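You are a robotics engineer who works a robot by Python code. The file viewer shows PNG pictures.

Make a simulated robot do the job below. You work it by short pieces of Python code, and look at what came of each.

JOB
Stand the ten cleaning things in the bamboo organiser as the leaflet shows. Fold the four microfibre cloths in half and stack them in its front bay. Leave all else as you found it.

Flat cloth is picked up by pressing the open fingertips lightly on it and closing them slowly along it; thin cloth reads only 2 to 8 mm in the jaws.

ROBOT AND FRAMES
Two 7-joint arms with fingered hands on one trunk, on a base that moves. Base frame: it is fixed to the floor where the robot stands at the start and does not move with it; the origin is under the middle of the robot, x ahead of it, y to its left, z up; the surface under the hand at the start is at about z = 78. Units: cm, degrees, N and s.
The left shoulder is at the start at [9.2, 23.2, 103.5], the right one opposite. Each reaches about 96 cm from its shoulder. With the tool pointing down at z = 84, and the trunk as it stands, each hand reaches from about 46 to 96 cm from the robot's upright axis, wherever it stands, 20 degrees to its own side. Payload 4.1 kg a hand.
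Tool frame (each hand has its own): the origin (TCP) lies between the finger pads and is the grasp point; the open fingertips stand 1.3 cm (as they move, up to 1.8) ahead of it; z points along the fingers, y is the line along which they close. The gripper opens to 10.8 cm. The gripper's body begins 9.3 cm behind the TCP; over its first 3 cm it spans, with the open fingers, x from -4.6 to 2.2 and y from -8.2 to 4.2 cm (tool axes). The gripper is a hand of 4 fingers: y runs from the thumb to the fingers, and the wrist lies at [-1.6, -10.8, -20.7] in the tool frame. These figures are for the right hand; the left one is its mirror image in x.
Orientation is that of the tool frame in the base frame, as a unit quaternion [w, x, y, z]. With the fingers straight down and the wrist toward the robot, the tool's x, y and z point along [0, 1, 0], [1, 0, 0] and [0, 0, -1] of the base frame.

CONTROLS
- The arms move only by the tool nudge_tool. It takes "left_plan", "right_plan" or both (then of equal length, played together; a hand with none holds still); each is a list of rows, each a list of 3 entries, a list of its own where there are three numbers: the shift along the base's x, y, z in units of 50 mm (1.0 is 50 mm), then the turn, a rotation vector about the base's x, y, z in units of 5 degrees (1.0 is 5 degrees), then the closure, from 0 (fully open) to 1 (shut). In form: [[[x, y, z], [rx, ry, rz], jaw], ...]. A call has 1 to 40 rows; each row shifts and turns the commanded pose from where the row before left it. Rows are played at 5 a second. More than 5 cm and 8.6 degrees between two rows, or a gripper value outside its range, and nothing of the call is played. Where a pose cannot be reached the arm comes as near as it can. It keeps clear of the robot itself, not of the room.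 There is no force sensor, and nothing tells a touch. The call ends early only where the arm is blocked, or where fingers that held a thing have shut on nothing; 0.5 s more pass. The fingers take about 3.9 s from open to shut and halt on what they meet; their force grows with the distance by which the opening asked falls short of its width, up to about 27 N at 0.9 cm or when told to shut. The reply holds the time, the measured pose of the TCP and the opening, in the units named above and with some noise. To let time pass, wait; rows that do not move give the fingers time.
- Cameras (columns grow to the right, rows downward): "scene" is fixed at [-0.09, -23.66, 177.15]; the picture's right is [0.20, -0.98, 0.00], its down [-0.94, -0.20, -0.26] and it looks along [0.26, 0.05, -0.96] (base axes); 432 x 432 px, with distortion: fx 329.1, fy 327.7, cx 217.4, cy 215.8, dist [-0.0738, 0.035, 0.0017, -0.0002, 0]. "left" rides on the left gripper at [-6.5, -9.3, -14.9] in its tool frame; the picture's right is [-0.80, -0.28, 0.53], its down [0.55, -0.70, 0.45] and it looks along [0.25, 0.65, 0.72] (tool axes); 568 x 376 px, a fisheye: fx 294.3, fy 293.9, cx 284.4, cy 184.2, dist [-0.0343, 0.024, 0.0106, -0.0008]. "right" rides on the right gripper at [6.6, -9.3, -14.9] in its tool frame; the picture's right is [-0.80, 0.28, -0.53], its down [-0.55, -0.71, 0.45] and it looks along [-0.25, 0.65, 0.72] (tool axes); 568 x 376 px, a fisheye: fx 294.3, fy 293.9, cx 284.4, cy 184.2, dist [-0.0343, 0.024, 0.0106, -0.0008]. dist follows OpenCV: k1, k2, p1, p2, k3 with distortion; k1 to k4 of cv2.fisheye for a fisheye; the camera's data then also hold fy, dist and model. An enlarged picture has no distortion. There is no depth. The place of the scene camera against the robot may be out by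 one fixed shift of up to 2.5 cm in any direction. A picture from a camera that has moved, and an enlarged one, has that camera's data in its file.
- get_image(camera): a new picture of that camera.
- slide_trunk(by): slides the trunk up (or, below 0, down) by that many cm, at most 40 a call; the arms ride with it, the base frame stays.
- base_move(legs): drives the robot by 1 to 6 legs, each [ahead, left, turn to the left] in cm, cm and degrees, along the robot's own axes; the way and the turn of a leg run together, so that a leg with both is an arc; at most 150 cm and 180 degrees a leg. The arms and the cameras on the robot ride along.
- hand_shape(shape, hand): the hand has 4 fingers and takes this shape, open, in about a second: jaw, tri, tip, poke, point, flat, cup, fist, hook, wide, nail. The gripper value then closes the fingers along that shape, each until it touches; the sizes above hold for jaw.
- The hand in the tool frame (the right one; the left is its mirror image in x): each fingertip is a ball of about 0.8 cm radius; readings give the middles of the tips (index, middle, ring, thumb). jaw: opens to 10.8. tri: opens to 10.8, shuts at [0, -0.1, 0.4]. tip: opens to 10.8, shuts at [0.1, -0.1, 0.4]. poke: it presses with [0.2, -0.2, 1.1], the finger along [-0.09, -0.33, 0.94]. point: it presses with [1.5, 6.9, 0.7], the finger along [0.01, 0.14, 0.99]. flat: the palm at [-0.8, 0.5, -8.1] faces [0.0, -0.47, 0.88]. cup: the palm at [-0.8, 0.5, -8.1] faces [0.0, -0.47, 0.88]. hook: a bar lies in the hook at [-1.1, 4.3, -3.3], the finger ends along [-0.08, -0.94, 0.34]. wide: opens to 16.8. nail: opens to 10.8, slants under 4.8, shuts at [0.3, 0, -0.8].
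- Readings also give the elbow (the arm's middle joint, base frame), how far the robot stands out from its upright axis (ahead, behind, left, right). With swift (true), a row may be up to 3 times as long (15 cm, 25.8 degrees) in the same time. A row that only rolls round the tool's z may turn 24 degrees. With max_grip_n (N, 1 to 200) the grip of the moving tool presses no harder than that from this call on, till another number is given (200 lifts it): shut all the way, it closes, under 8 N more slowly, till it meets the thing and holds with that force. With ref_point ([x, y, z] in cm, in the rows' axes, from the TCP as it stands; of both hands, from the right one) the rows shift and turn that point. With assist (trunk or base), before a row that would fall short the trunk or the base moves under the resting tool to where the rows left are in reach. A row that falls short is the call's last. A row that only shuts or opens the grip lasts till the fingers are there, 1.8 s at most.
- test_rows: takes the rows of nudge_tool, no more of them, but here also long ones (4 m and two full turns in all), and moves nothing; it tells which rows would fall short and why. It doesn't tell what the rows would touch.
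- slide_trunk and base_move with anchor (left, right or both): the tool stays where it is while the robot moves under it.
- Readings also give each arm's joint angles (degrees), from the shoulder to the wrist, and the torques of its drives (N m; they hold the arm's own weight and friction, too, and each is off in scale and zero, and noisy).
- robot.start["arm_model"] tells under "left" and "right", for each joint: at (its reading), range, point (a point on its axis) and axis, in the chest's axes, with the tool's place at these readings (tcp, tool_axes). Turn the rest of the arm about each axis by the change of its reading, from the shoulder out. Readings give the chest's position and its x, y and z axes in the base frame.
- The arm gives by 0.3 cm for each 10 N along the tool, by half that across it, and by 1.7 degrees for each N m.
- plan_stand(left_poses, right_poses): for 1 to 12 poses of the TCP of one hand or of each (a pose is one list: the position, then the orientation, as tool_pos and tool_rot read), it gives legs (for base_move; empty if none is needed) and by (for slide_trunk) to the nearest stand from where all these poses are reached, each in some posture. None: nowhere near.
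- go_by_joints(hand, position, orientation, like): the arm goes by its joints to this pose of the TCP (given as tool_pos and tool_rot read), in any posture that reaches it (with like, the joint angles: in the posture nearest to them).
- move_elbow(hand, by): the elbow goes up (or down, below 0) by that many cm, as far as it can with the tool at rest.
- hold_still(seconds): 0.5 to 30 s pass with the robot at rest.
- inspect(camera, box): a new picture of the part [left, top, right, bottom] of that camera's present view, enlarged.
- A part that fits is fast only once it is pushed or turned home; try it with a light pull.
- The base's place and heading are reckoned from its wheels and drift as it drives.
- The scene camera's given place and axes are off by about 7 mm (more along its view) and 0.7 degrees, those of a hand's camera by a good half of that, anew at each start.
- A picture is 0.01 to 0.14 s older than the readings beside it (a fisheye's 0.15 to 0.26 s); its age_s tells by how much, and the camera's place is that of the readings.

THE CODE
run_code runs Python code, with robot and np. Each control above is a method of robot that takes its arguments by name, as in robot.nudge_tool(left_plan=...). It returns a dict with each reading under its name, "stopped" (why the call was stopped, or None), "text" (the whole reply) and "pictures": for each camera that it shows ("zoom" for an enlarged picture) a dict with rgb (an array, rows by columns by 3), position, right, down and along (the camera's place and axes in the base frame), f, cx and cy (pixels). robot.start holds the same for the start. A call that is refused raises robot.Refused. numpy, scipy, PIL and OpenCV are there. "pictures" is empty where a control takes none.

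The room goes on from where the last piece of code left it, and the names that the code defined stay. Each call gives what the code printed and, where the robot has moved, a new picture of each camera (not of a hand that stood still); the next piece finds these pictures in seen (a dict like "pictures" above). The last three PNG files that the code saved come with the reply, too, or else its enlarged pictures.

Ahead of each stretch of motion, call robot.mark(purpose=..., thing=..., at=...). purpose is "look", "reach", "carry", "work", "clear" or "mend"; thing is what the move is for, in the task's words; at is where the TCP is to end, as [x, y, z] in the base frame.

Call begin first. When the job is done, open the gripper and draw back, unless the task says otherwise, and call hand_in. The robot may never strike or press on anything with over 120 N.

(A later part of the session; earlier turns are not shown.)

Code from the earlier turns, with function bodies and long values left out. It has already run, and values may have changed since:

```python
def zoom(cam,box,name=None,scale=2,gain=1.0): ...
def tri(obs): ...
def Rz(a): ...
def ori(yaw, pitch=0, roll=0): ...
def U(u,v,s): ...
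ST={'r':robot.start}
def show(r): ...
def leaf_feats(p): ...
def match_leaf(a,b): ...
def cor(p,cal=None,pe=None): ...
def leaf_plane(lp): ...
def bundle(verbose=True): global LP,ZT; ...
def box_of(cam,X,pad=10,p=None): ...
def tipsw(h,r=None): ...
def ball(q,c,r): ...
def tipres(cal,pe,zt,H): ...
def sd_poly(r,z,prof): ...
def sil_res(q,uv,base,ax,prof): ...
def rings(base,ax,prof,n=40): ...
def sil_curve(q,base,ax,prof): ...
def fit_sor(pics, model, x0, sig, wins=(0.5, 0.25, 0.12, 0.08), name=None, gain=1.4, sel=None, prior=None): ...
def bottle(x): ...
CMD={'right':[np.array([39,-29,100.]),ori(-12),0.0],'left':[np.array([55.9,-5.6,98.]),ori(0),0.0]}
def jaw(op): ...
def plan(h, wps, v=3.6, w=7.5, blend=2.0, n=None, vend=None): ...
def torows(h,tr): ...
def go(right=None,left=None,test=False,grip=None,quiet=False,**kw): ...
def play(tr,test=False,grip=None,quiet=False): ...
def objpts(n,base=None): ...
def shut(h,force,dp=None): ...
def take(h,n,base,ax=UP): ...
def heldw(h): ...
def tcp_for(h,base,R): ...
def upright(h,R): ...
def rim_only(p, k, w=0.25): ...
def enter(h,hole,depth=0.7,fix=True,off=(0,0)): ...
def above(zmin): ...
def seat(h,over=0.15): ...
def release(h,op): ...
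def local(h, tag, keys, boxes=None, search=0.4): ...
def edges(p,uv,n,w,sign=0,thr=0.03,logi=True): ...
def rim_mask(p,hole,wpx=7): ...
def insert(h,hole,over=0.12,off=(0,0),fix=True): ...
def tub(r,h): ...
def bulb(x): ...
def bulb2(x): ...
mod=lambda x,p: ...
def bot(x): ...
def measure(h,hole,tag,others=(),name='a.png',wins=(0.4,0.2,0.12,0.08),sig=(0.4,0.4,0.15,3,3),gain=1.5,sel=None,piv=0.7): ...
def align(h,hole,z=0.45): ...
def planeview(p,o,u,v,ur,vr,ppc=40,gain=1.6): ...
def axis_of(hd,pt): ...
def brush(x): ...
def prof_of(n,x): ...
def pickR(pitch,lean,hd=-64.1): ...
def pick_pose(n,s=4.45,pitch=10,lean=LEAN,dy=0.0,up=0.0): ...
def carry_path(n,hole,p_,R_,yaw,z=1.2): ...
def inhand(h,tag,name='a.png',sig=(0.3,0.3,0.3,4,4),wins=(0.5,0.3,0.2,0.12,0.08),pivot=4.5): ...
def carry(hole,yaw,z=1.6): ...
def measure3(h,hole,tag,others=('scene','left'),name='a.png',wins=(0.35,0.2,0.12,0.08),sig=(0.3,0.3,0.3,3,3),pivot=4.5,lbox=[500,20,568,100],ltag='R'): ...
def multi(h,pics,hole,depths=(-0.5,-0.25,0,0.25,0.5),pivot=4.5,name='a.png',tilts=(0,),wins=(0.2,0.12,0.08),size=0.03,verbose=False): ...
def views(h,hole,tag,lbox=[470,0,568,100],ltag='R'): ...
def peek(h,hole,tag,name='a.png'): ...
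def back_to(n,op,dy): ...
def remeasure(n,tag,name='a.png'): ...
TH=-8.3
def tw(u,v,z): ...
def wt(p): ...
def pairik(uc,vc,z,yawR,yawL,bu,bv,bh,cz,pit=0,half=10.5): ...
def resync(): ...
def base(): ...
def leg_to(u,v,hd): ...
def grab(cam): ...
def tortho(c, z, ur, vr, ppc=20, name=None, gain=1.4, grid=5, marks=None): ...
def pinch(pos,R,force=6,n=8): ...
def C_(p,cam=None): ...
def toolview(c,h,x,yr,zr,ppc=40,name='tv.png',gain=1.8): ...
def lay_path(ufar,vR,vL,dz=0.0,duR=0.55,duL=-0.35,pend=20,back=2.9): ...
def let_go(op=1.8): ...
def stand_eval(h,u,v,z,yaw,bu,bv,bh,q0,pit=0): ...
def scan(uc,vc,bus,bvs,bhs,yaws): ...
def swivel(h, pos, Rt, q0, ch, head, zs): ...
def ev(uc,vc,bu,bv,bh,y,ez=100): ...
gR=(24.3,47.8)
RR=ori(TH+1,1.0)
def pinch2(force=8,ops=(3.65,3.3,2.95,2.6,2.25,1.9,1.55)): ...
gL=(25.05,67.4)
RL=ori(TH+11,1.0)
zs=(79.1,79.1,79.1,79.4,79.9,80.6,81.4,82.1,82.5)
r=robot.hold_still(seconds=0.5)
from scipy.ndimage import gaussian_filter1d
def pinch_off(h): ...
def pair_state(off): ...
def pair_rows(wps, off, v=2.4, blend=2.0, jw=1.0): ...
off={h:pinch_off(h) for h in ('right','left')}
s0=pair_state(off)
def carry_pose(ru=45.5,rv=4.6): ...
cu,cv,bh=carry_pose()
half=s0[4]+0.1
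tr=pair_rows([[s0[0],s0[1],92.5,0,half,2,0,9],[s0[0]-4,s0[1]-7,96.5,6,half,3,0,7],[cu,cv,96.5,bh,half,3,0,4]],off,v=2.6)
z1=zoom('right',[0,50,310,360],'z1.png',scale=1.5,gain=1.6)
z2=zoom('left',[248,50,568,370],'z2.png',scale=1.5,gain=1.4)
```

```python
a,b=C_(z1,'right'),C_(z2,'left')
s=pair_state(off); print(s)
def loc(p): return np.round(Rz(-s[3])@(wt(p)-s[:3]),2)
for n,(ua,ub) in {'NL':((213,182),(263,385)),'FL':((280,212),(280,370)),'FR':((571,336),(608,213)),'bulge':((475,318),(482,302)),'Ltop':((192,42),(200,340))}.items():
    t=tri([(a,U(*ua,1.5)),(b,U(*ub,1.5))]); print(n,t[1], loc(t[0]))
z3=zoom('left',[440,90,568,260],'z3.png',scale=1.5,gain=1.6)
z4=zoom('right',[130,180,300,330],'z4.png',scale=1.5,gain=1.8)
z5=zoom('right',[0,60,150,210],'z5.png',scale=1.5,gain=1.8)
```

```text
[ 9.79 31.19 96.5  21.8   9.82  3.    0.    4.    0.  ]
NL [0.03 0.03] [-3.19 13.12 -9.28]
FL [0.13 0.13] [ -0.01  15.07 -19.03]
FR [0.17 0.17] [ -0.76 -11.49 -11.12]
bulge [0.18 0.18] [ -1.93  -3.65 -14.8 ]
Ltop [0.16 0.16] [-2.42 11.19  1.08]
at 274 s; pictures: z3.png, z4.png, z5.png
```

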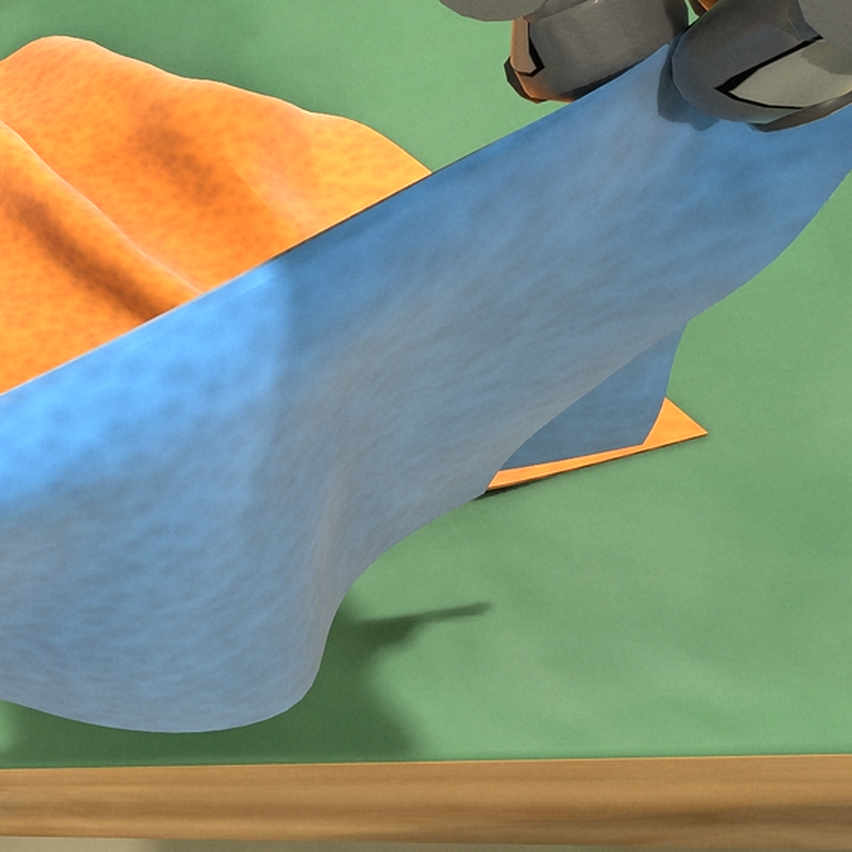

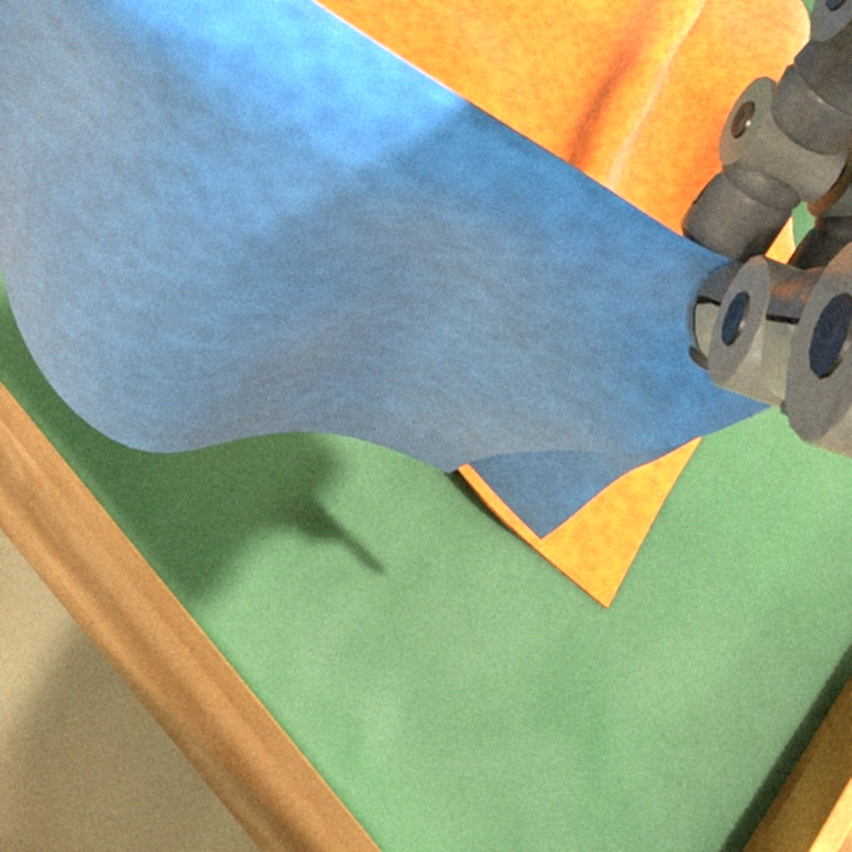

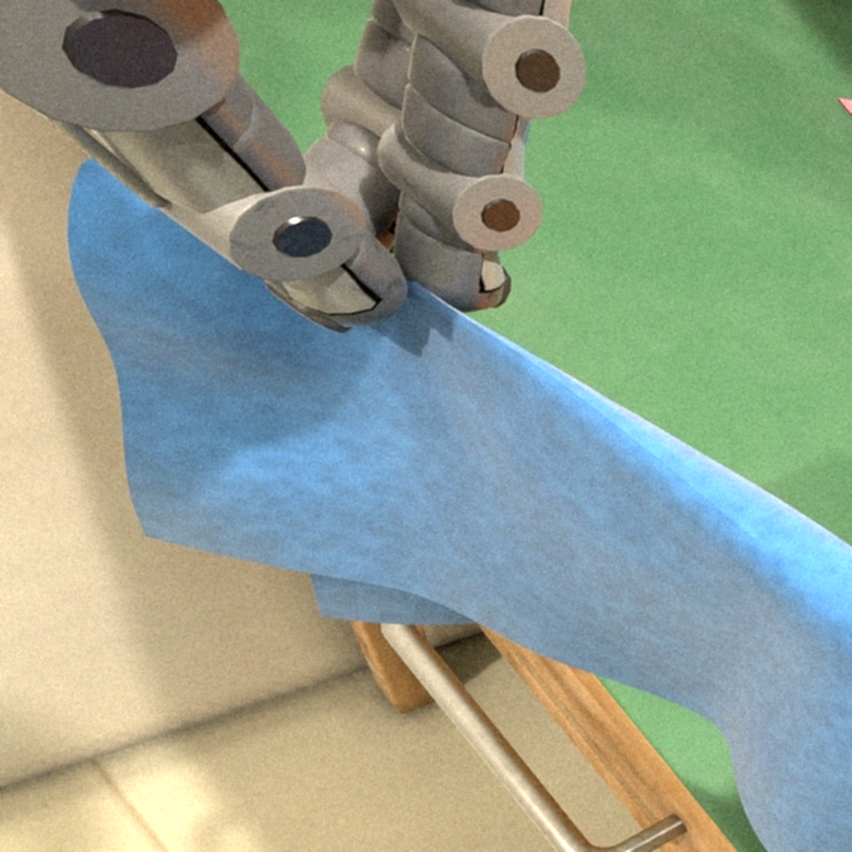

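```python
a,b=C_(z4,'right'),C_(z3,'left')
for n,(ua,ub) in {'NR':((450,472),(488,490)),'FR':((542,540),(643,443)),'bulge':((160,451),(240,728))}.items():
    t=tri([(a,U(*ua,1.5)),(b,U(*ub,1.5))]); print(n,t[1], loc(t[0]))
```

```text
NR [0. 0.] [ -0.27  -9.21 -11.92]
FR [0.01 0.01] [ -0.47 -11.94 -12.38]
bulge [0.35 0.35] [ -1.14  -3.73 -17.72]
at 274 s; pictures: none, as the robot has not moved
```

```python
r=robot.base_move(legs=[leg_to(-35.5,-10.7,0)]); ST['r']=r
show(r); resync()
print(wt(np.r_[base()[:2],0]),base()[2]-TH,pair_state(off))
cl=grab('left'); cr=grab('right')
_=tortho(cl,81.1,(5,45),(-27,15),22,'o1.png',1.3)
_=tortho(cr,81.1,(5,45),(-27,15),22,'o2.png',1.3)
z4=zoom('right',[100,150,300,350],'z4.png',scale=1.5,gain=1.5)
```

```text
t 276.5 stopped None base [-36.76, -5.24, -7.9] chest [-36.54, -5.23, 92.31]
left [11.21, 2.53, 96.55] [0.018, 0.73, 0.683, 0.017] open 0.0 tri q [113.5, 71.7, -67.8, 122.5, -89.9, 92.5, -99.6] elbow [0.6, 38.0, 114.4]
right [7.28, -16.75, 96.53] [0.018, 0.755, 0.655, 0.017] open 0.49 tri q [149.1, 58.7, -109.6, 119.4, -78.1, 64.4, -95.2] elbow [-17.5, -45.6, 127.6]
[-35.62 -10.49   0.  ] 0.40000000000000036 [ 9.92 -5.73 96.53  0.36  9.79  2.84 -0.18  4.13 -0.04]
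at 278 s; pictures: scene, right, left, o1.png, o2.png, z4.png
```

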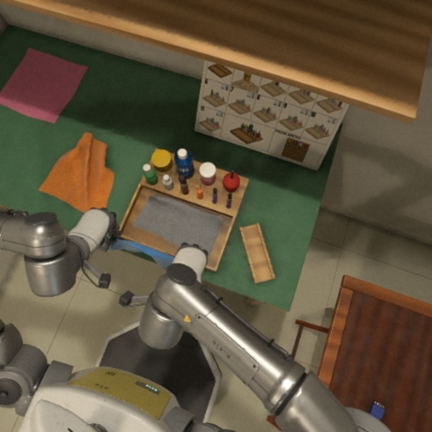

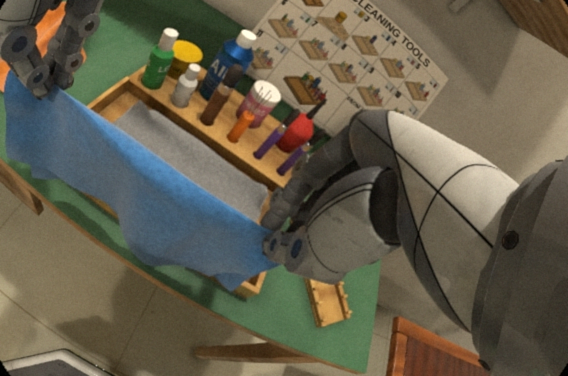

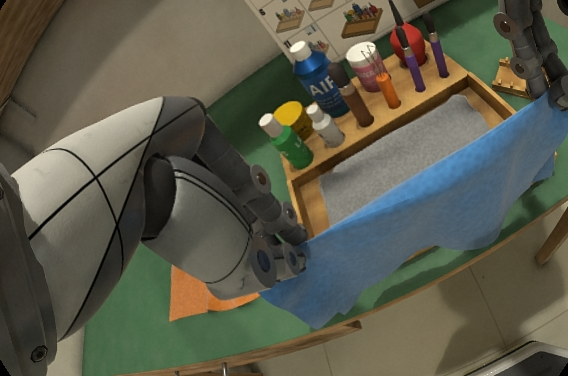

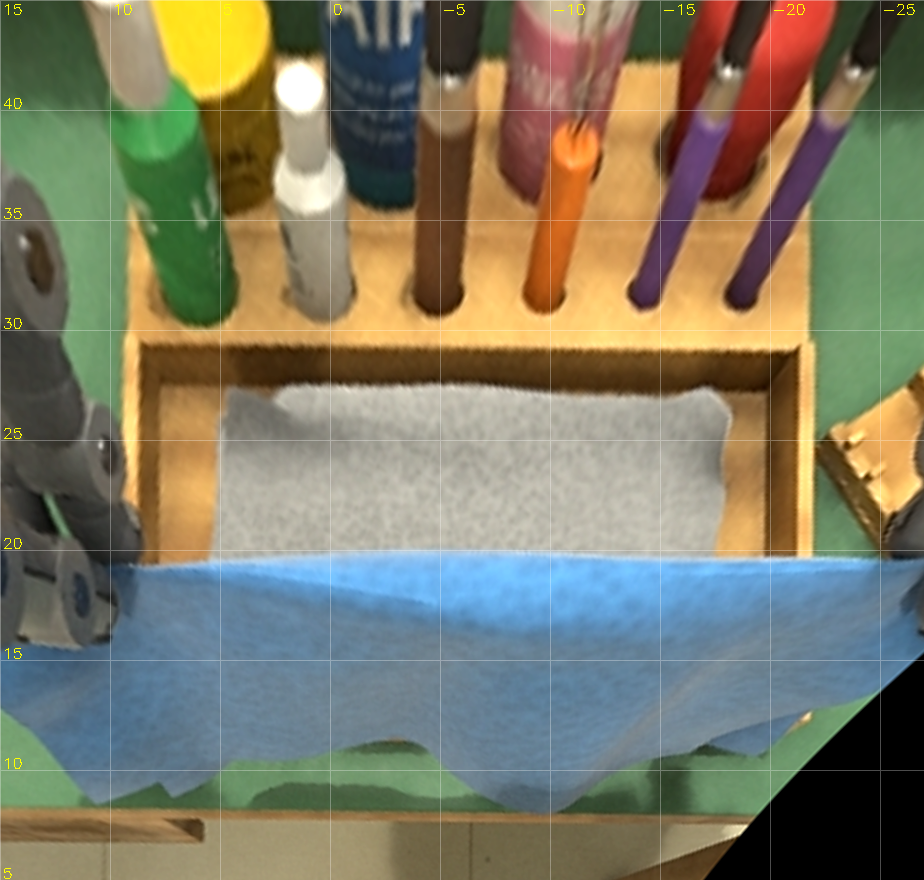

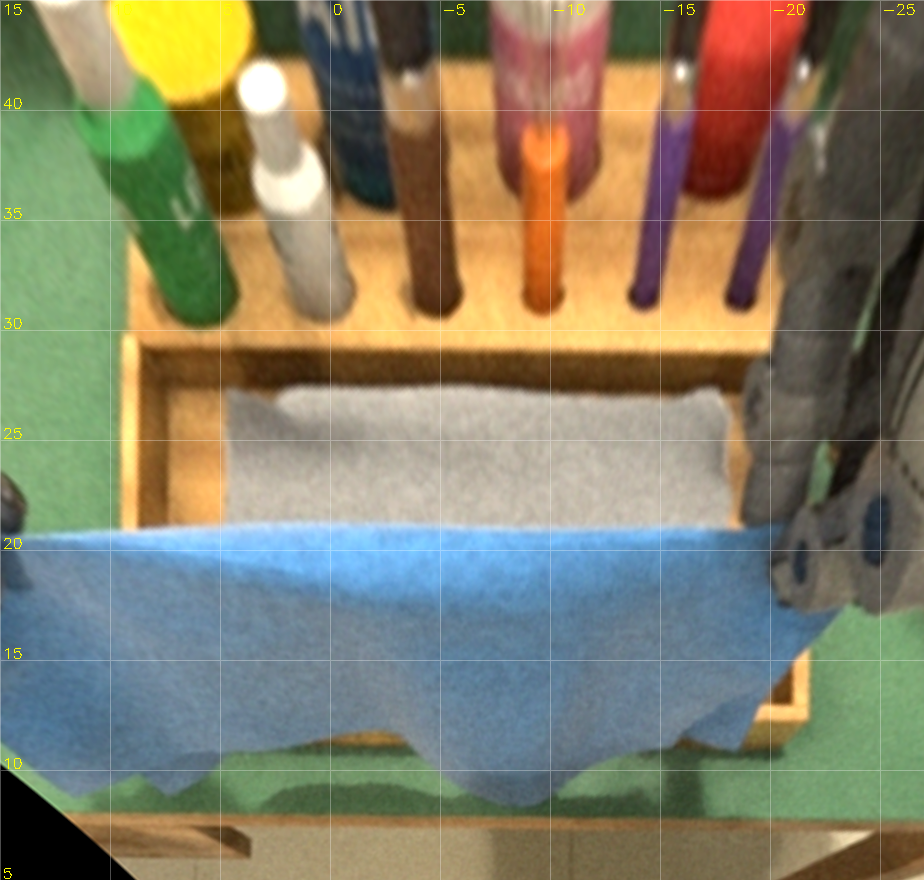

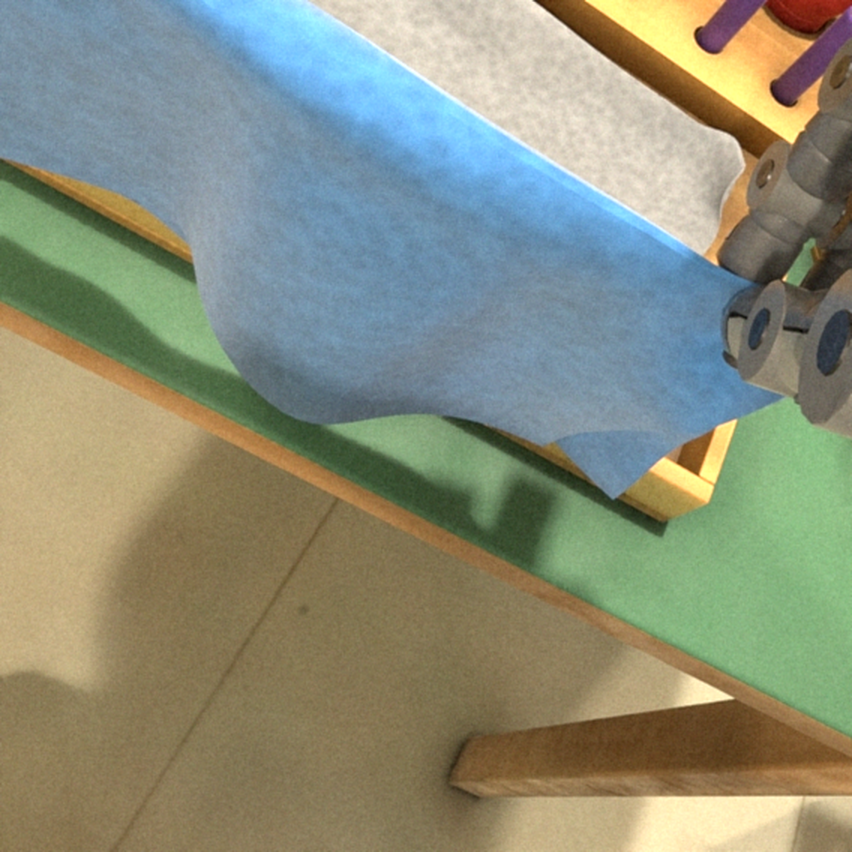

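```python
def lay(ufar,vc,half,dz,back=3.1,yL=0,yR=0,pend=20,v=1.5,phi=0):
    un=ufar-16.0
    pts=[(un-3.2,92.8+dz*0.3,3),(un+1.5,91.5+dz*0.5,5),(un+6.5,87.9+dz,11),(un+10.4,83.2+dz,pend-2),(ufar-back,81.0+dz,pend)]
    return pair_rows([[u,vc,z,phi,half,p,yR,yL] for u,z,p in pts],off,v=v,blend=1.2)
tr=lay(29.35,-6.85,9.82,0.9,back=3.2,yL=2)
robot.mark(purpose='carry',thing='blue microfibre cloth',at=[float(x) for x in np.round(tr['right'][-1][0],1)])
play(tr)
r=robot.hold_still(seconds=0.5); ST['r']=r
z1=zoom('right',[20,90,340,376],'z1.png',scale=1.5,gain=1.3)
z2=zoom('left',[228,40,548,360],'z2.png',scale=1.5,gain=1.3)
z3=zoom('scene',[110,150,250,290],'z3.png',scale=2,gain=1.2)
```

```text
t 282.6 right at [ 23.11 -20.19  81.79] err [-0.03  0.03  0.01] rot err [ 0.1 -0.1  0.2] open 0.49 q [ 130   45 -117  117 -125   59  -64] elb [-4.9, -41.2, 120.7]
t 282.6 left at [27.06 -0.96 82.15] err [-0.06 -0.03 -0.05] rot err [-0.1  0.   0.1] open 0.0 q [  96   62  -78  120 -132   78  -92] elb [7.3, 35.0, 105.6]
at 283 s; pictures: scene, right, left, z1.png, z2.png, z3.png
```

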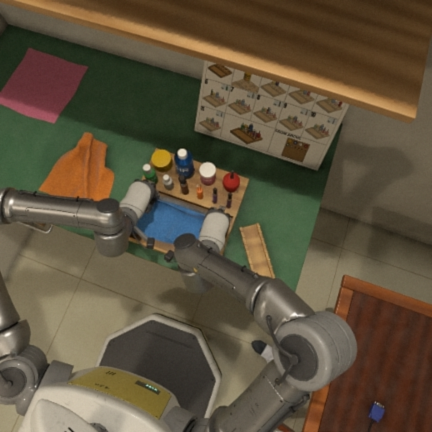

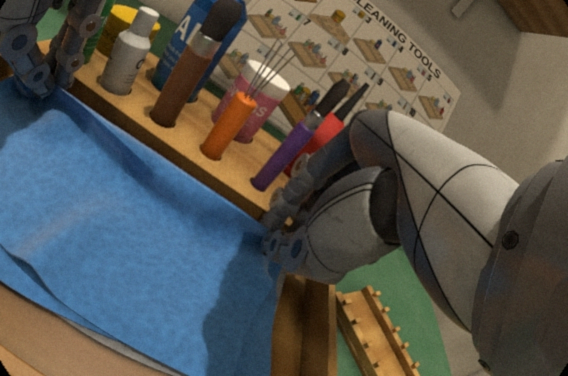

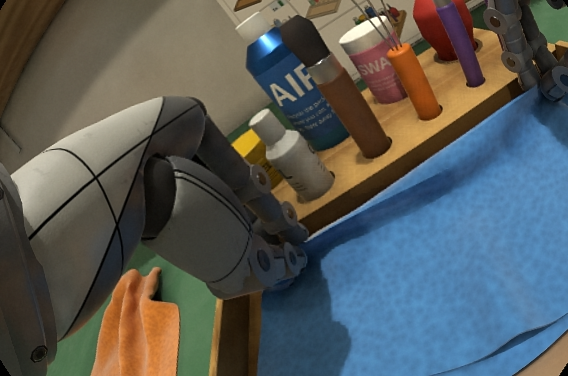

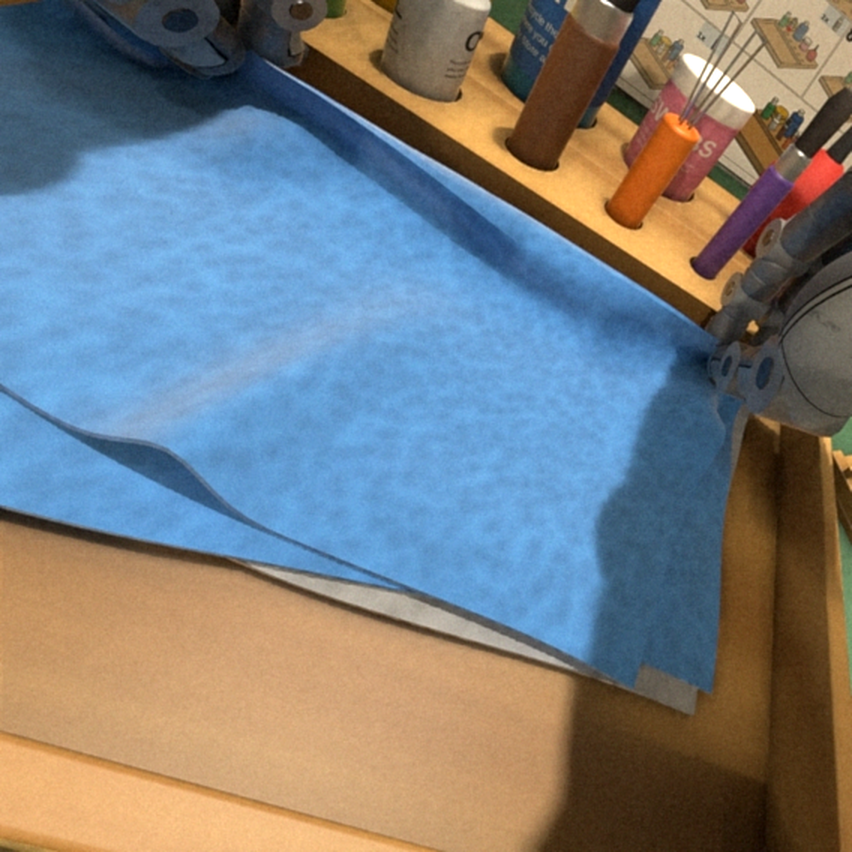

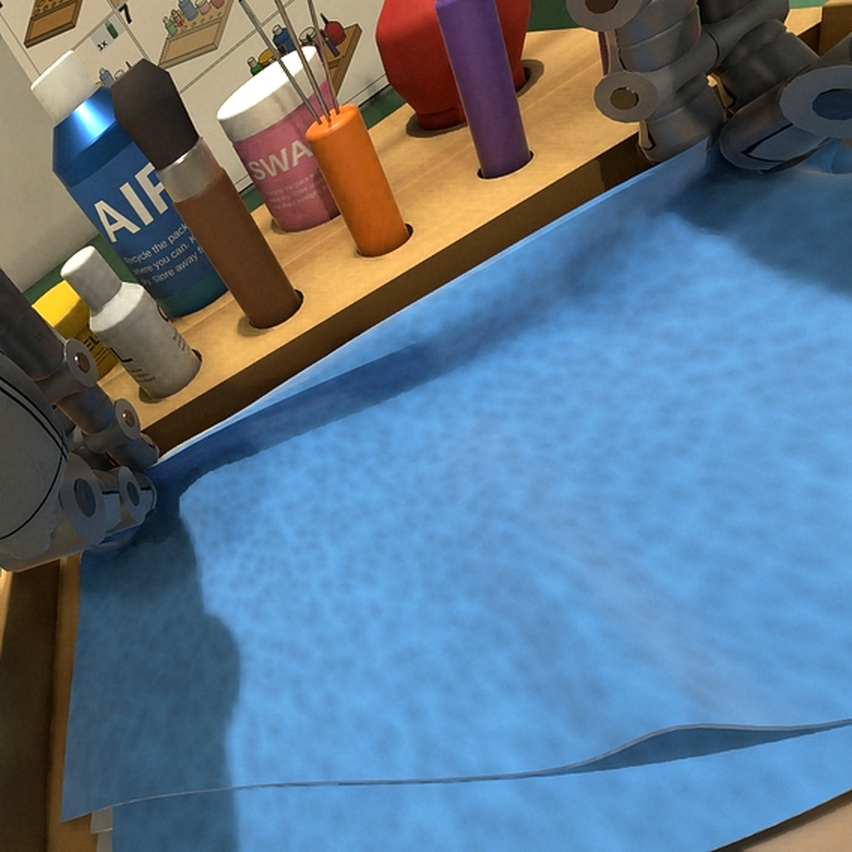

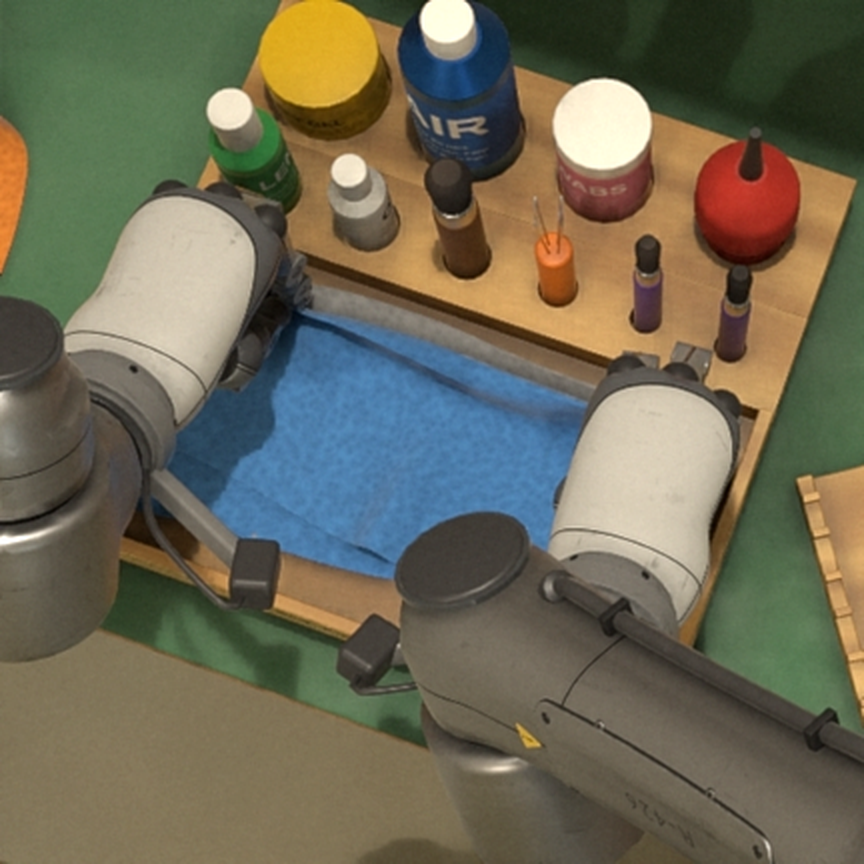

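```python
z2=zoom('left',[240,200,480,376],'z2.png',scale=1.5,gain=1.3)
_=tortho(C_(z2,'left'),79.5,(10,30),(-22,11),26,'o1.png',1.4,grid=2)
_=tortho(C_(z1,'right'),79.5,(10,30),(-22,11),26,'o2.png',1.4,grid=2)
```

```text
at 283 s; pictures: z2.png, o1.png, o2.png
```

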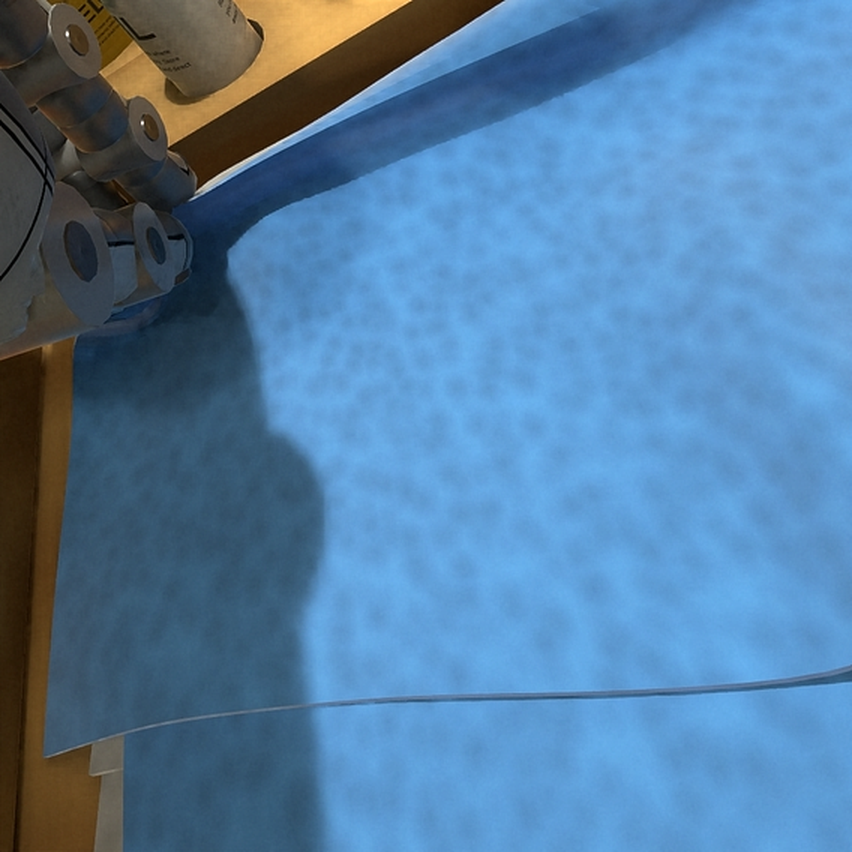

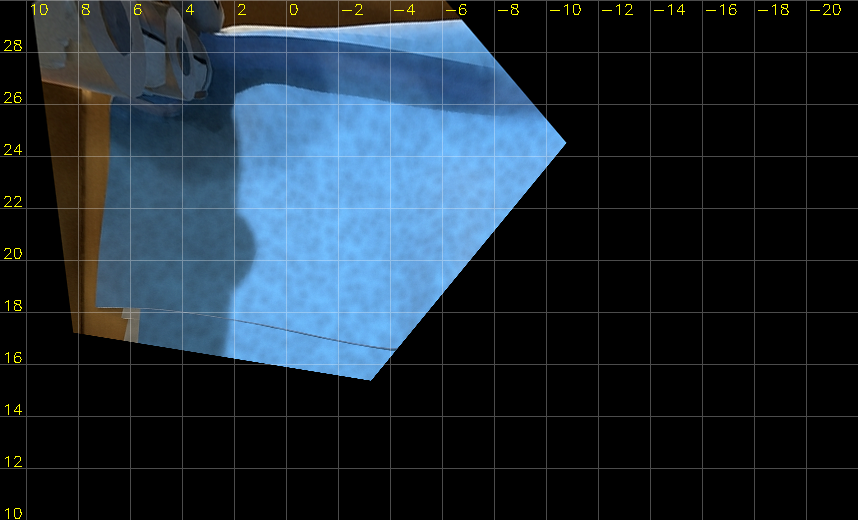

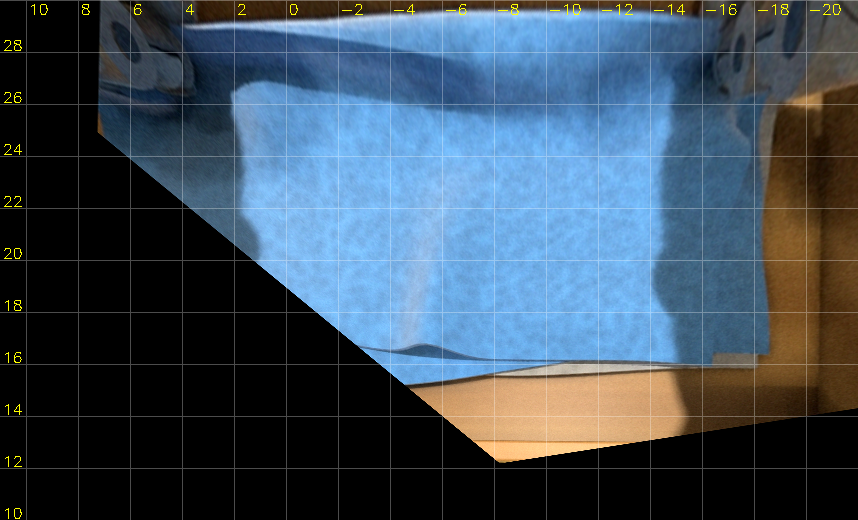

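```python
tr=let_go()
for h,u,v in (('right',20.5,-15.5),('left',21.5,4.3)):
    keep=list(CMD[h]); CMD[h]=list(tr[h][-1])
    tr[h]+=plan(h,[(tw(u,v,87),ori(TH,3),jaw(3.5))],v=2.0,n=5)
    CMD[h]=keep
robot.mark(purpose='clear',thing='blue microfibre cloth',at=[float(x) for x in np.round(tr['right'][-1][0],1)])
play(tr)
r=robot.hold_still(seconds=0.5); ST['r']=r
z1=zoom('right',[20,100,320,376],None); z2=zoom('left',[250,100,550,376],None)
_=tortho(C_(z2,'left'),79.5,(10,32),(-23,11),30,'o1.png',1.3,grid=2)
_=tortho(C_(z1,'right'),79.5,(10,32),(-23,11),30,'o2.png',1.3,grid=2)
z3=zoom('scene',[110,150,250,290],'z3.png',scale=2,gain=1.2)
```

```text
t 286.0 right at [ 18.04 -18.25  87.06] err [-0.01  0.05  0.06] rot err [ 0.  -0.3  0. ] open 3.46 q [ 136   51 -115  111  -92   55  -92] elb [-8.9, -43.4, 123.4]
t 286.0 left at [21.88  1.14 87.  ] err [-0.02 -0.01  0.  ] rot err [ 0.  -0.3 -0.1] open 3.46 q [ 101   68  -74  115 -105   78 -108] elb [4.6, 37.2, 108.5]
at 287 s; pictures: scene, right, left, o1.png, o2.png, z3.png
```

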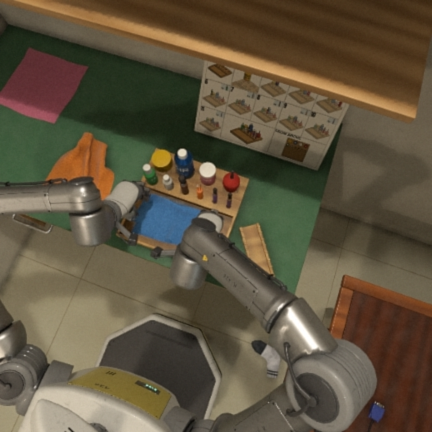

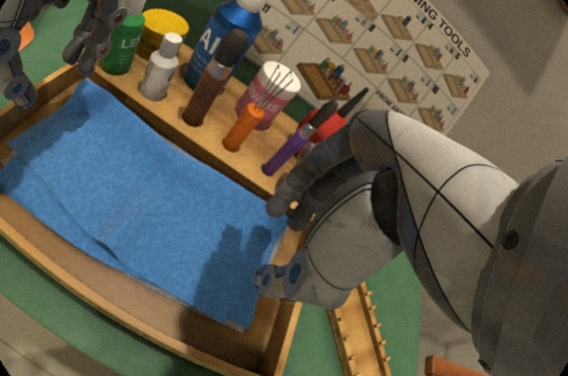

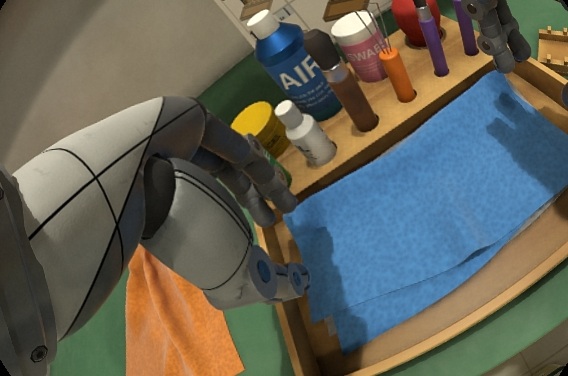

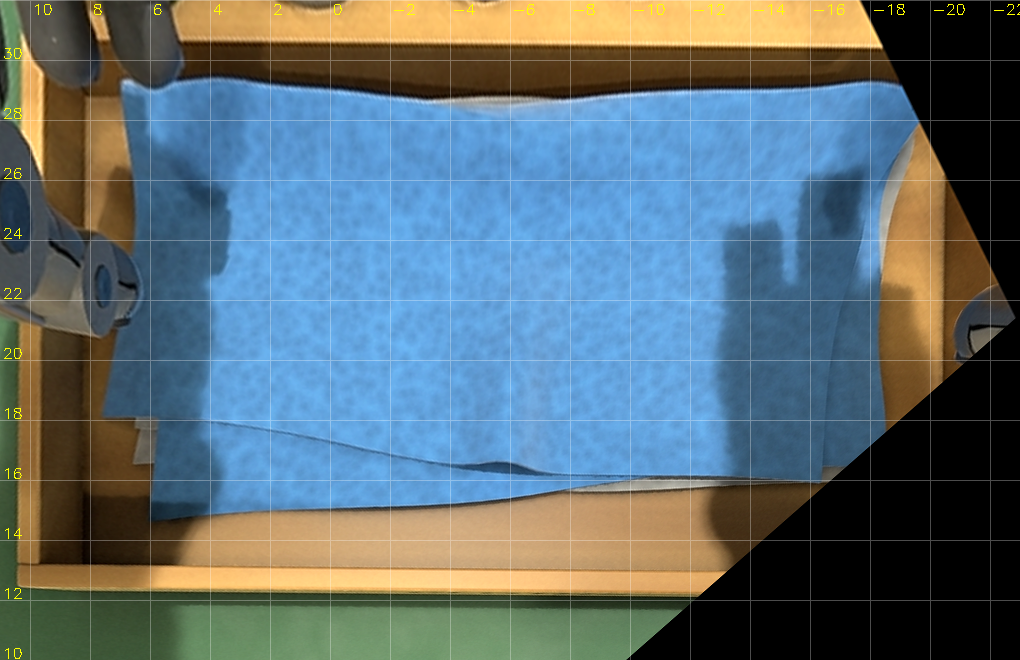

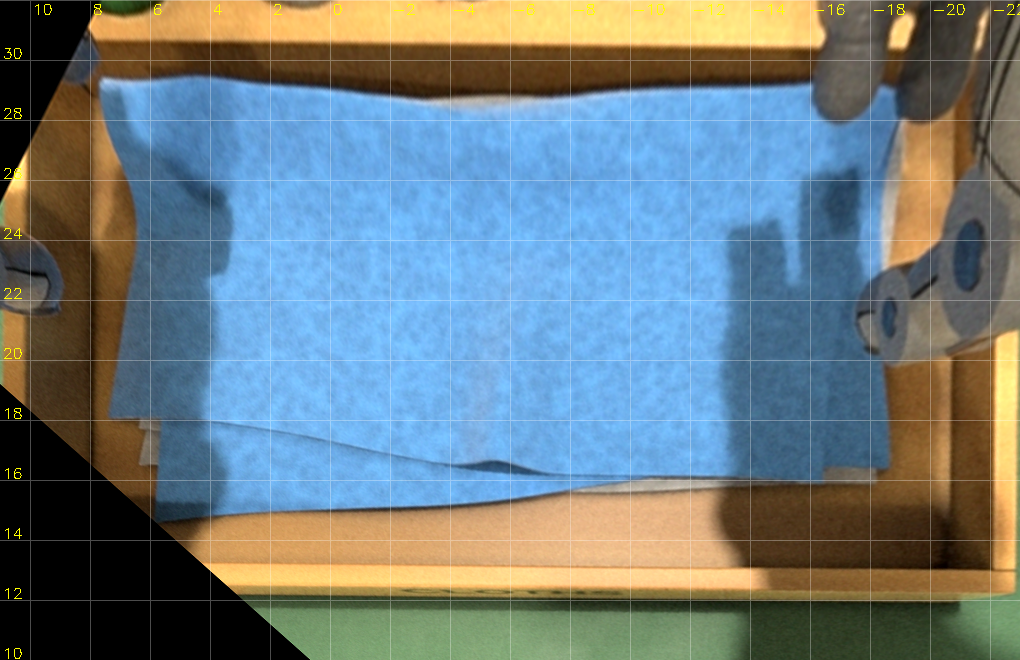

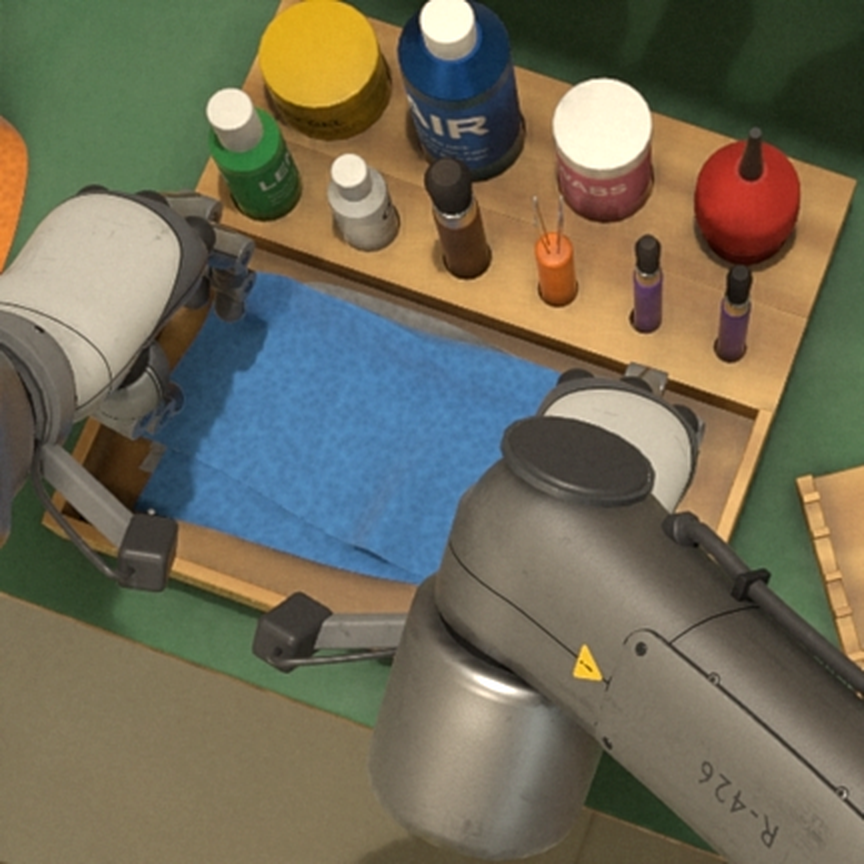

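```python
def hmap(a,b,ur,vr,zs,ppc=15,win=15):
    from scipy.ndimage import uniform_filter,gaussian_filter
    S=[]
    for z in zs:
        A=tortho(a,z,ur,vr,ppc,None,1.0,0).astype(float).mean(2); B=tortho(b,z,ur,vr,ppc,None,1.0,0).astype(float).mean(2)
        A=gaussian_filter(A,0.8)-gaussian_filter(A,6); B=gaussian_filter(B,0.8)-gaussian_filter(B,6)
        S.append(uniform_filter(A*B,win)/np.sqrt(uniform_filter(A*A,win)*uniform_filter(B*B,win)+1e-6))
    S=np.array(S); k=S.argmax(0); return np.array(zs)[k],S.max(0)
a,b=C_(z1,'right'),C_(z2,'left')
ur,vr=(13,30),(-21,9)
H,Q=hmap(a,b,ur,vr,np.arange(78.3,83,0.05),win=19)
def hprint(H,Q,ur,vr,ppc=15,du=1.5,dv=2):
    vs=np.arange(vr[1]-1,vr[0],-dv); print('u\\v  '+' '.join(f'{v:6.0f}' for v in vs))
    for u in np.arange(ur[1]-1,ur[0],-du):
        i=int((ur[1]-u)*ppc); print(f'{u:4.1f} '+' '.join((f'{H[i,int((vr[1]-v)*ppc)]:6.2f}' if Q[i,int((vr[1]-v)*ppc)]>0.6 else '   .  ') for v in vs))
hprint(H,Q,ur,vr)
```

```text
u\v       8      6      4      2      0     -2     -4     -6     -8    -10    -12    -14    -16    -18    -20
29.0    .      .    80.85  80.45  80.45  80.25  80.15  80.25  80.30  80.35  81.85  81.85  80.45    .      .  
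27.5  78.90  81.75  80.85  81.15  81.10  80.90  81.85  81.85  81.10  81.40  81.70  81.90    .    80.95    .  
26.0  78.60  81.15  79.50  83.00  83.00  82.15  81.90  82.55  81.95  82.20  82.85  82.30  79.90  79.75  79.30
24.5    .    79.35  79.30  79.15  79.25  79.30  79.35  79.40  79.35  79.40  79.30  79.45  79.30  79.40  79.55
23.0    .      .    79.30  79.10  79.15  79.15  79.15  79.35  79.20  79.15  79.15  79.05  79.15  79.25    .  
21.5    .    79.20  79.15  79.15  79.10  79.10  79.15  79.55  79.15  79.10  79.15  79.05  79.40    .    82.50
20.0  78.75  79.30  79.25  79.25  79.15  79.15  79.15  79.80  79.25  79.20  79.10  79.20  79.35    .      .  
18.5  78.50  79.05  79.30  79.30  79.25  79.25  79.30  79.95  79.25  79.25  79.25  79.25  79.30  79.20    .  
17.0  78.80  78.90  78.95  79.25  79.25  79.30  79.55  80.05  79.35  79.40  79.40  79.35  78.30  82.35    .  
15.5    .    78.90  78.95  78.75  78.90  79.00  78.95  79.00  79.05  79.15  79.15  78.50    .    78.40    .  
14.0    .    81.20  78.90  78.30  80.15  80.00  79.95  80.35  82.10  79.65  78.95  78.60    .      .      .
at 287 s; pictures: none, as the robot has not moved
```

```python
sL=np.array([20.4,4.6]); dL=np.array([-3.4,-1.5]); sR=np.array([18.3,-14.2]); dR=np.array([0.2,-2.1]); R_=ori(TH,0)
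zt=80.22
robot.mark(purpose='mend',thing='blue microfibre cloth',at=[float(x) for x in np.round(tw(*(sL+dL),zt),1)])
def seq(s,d,f):
    return [(tw(*s,z),R_,jaw(0.6)) for z in (86,84,82.3,81.3,80.7,80.4,zt,zt)]+[(tw(*(s+d*k),zt),R_,jaw(0.6)) for k in np.linspace(0,f,6)[1:]]
tr={'left':seq(sL,dL,0.45),'right':seq(sR,dR,0.6)}
play(tr,grip=6)
r=robot.hold_still(seconds=0.5); ST['r']=r
for h in ('left','right'): print(r[h+'_opening'],r[h+'_fingertips'])
def stackview(z=79.25,box1=[20,100,320,376],box2=[250,100,550,376]):
    global a,b
    z1=zoom('right',box1,None); z2=zoom('left',box2,None); a,b=C_(z1,'right'),C_(z2,'left')
    tortho(b,z,(10,32),(-23,11),30,'o1.png',1.3,grid=2); tortho(a,z,(10,32),(-23,11),30,'o2.png',1.3,grid=2)
stackview()
```

```text
t 289.6 left at [19.23  1.2  80.36] err [-0.01  0.04  0.14] rot err [-0.2 -0.1 -0.1] open 0.52 q [  97   66  -78  120 -109   77 -101] elb [5.7, 37.1, 106.3]
t 289.6 right at [ 15.95 -17.8   80.39] err [-0.05  0.16  0.17] rot err [0.1 0.1 0. ] open 0.56 q [ 132   46 -118  115  -98   52  -83] elb [-6.1, -41.7, 121.7]
0.56 [[-0.86, 0.81, 0.42], [0.92, 0.76, 0.37], [2.75, -0.69, -6.23], [-0.12, -0.72, 0.22]]
0.5 [[0.9, 0.93, 0.36], [-0.9, 0.84, 0.3], [-2.65, -0.82, -6.26], [0.08, -0.86, 0.29]]
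at 290 s; pictures: scene, right, left, o1.png, o2.png
```

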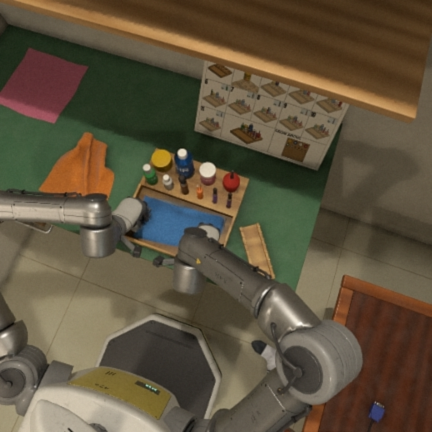

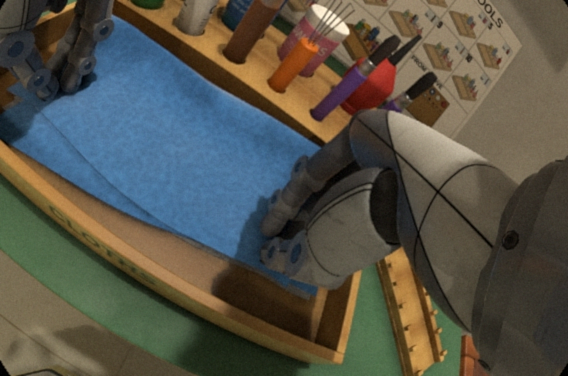

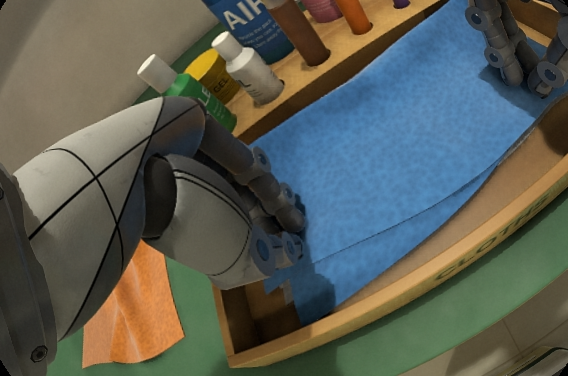

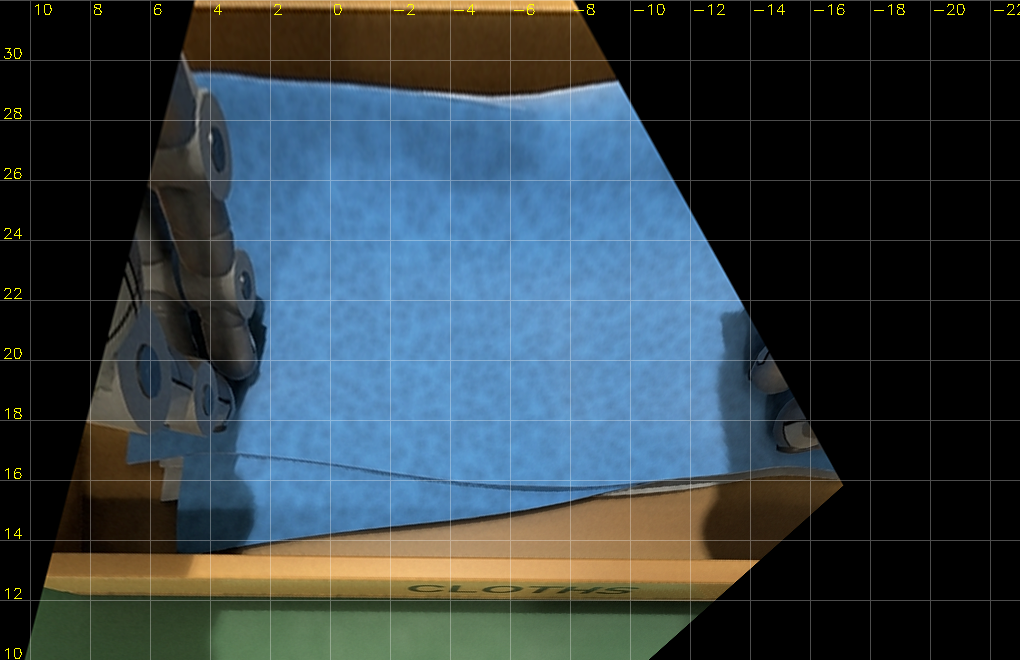

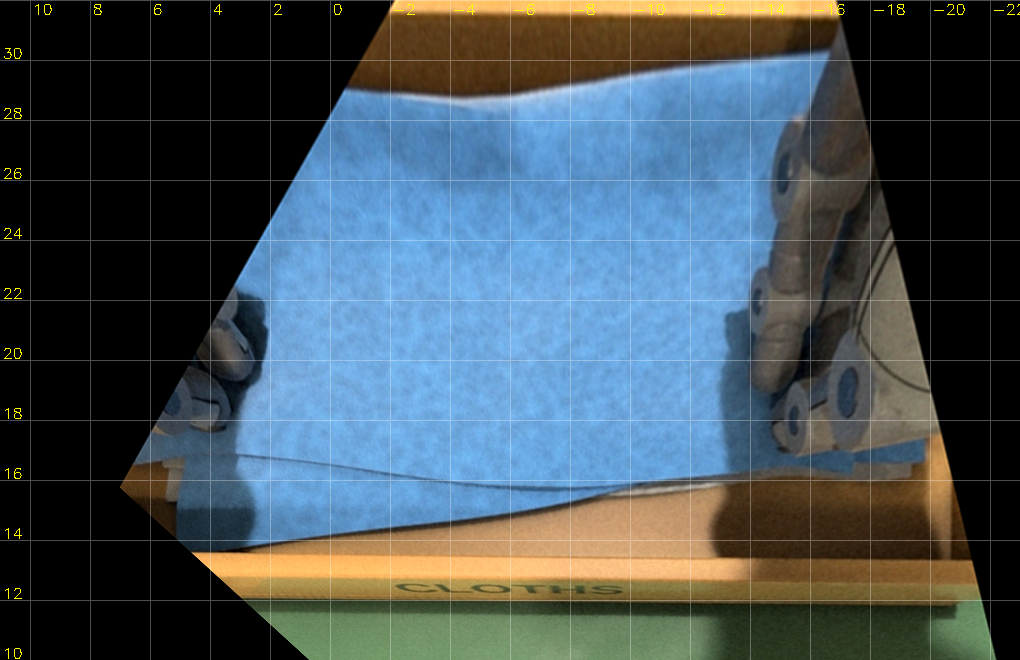

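```python
pL=wt(CMD['left'][0]); pR=wt(CMD['right'][0])
eL=pL+[1.5,0,0]; eR=pR+[-0.1,0,0]
robot.mark(purpose='mend',thing='blue microfibre cloth',at=[float(x) for x in np.round(tw(*eL),1)])
def seq2(p,e,up):
    return [(tw(*(p+(e-p)*k)),R_,jaw(0.6)) for k in (0.2,0.5,0.8,1,1)]+[(tw(*(e+np.array(d))),R_,jaw(0.6)) for d in up]
tr={'left':seq2(pL,eL,[(0,0,.5),(0,0.2,1.3),(0,0.6,2.4),(0,0.8,3.2)]),'right':seq2(pR,eR,[(0,0,.5),(0,0,1.5),(0,0,3.2),(0,0,4.5)])}
play(tr)
r=robot.hold_still(seconds=0.5); ST['r']=r
stackview(79.1)
z3=zoom('left',[240,190,350,330],'z3.png',scale=1.5,gain=1.8)
```

```text
t 293.1 left at [20.79  1.8  83.4 ] err [-0.05  0.07 -0.02] rot err [-0.2  0.  -0.1] open 0.76 q [  98   68  -76  116 -105   77 -107] elb [4.9, 37.7, 107.2]
t 293.1 right at [ 15.89 -18.04  84.68] err [-0.01 -0.1  -0.04] rot err [ 0.   0.2 -0.1] open 0.74 q [ 135   50 -117  113  -91   53  -90] elb [-8.5, -43.0, 123.2]
at 294 s; pictures: scene, right, left, o1.png, o2.png, z3.png
```

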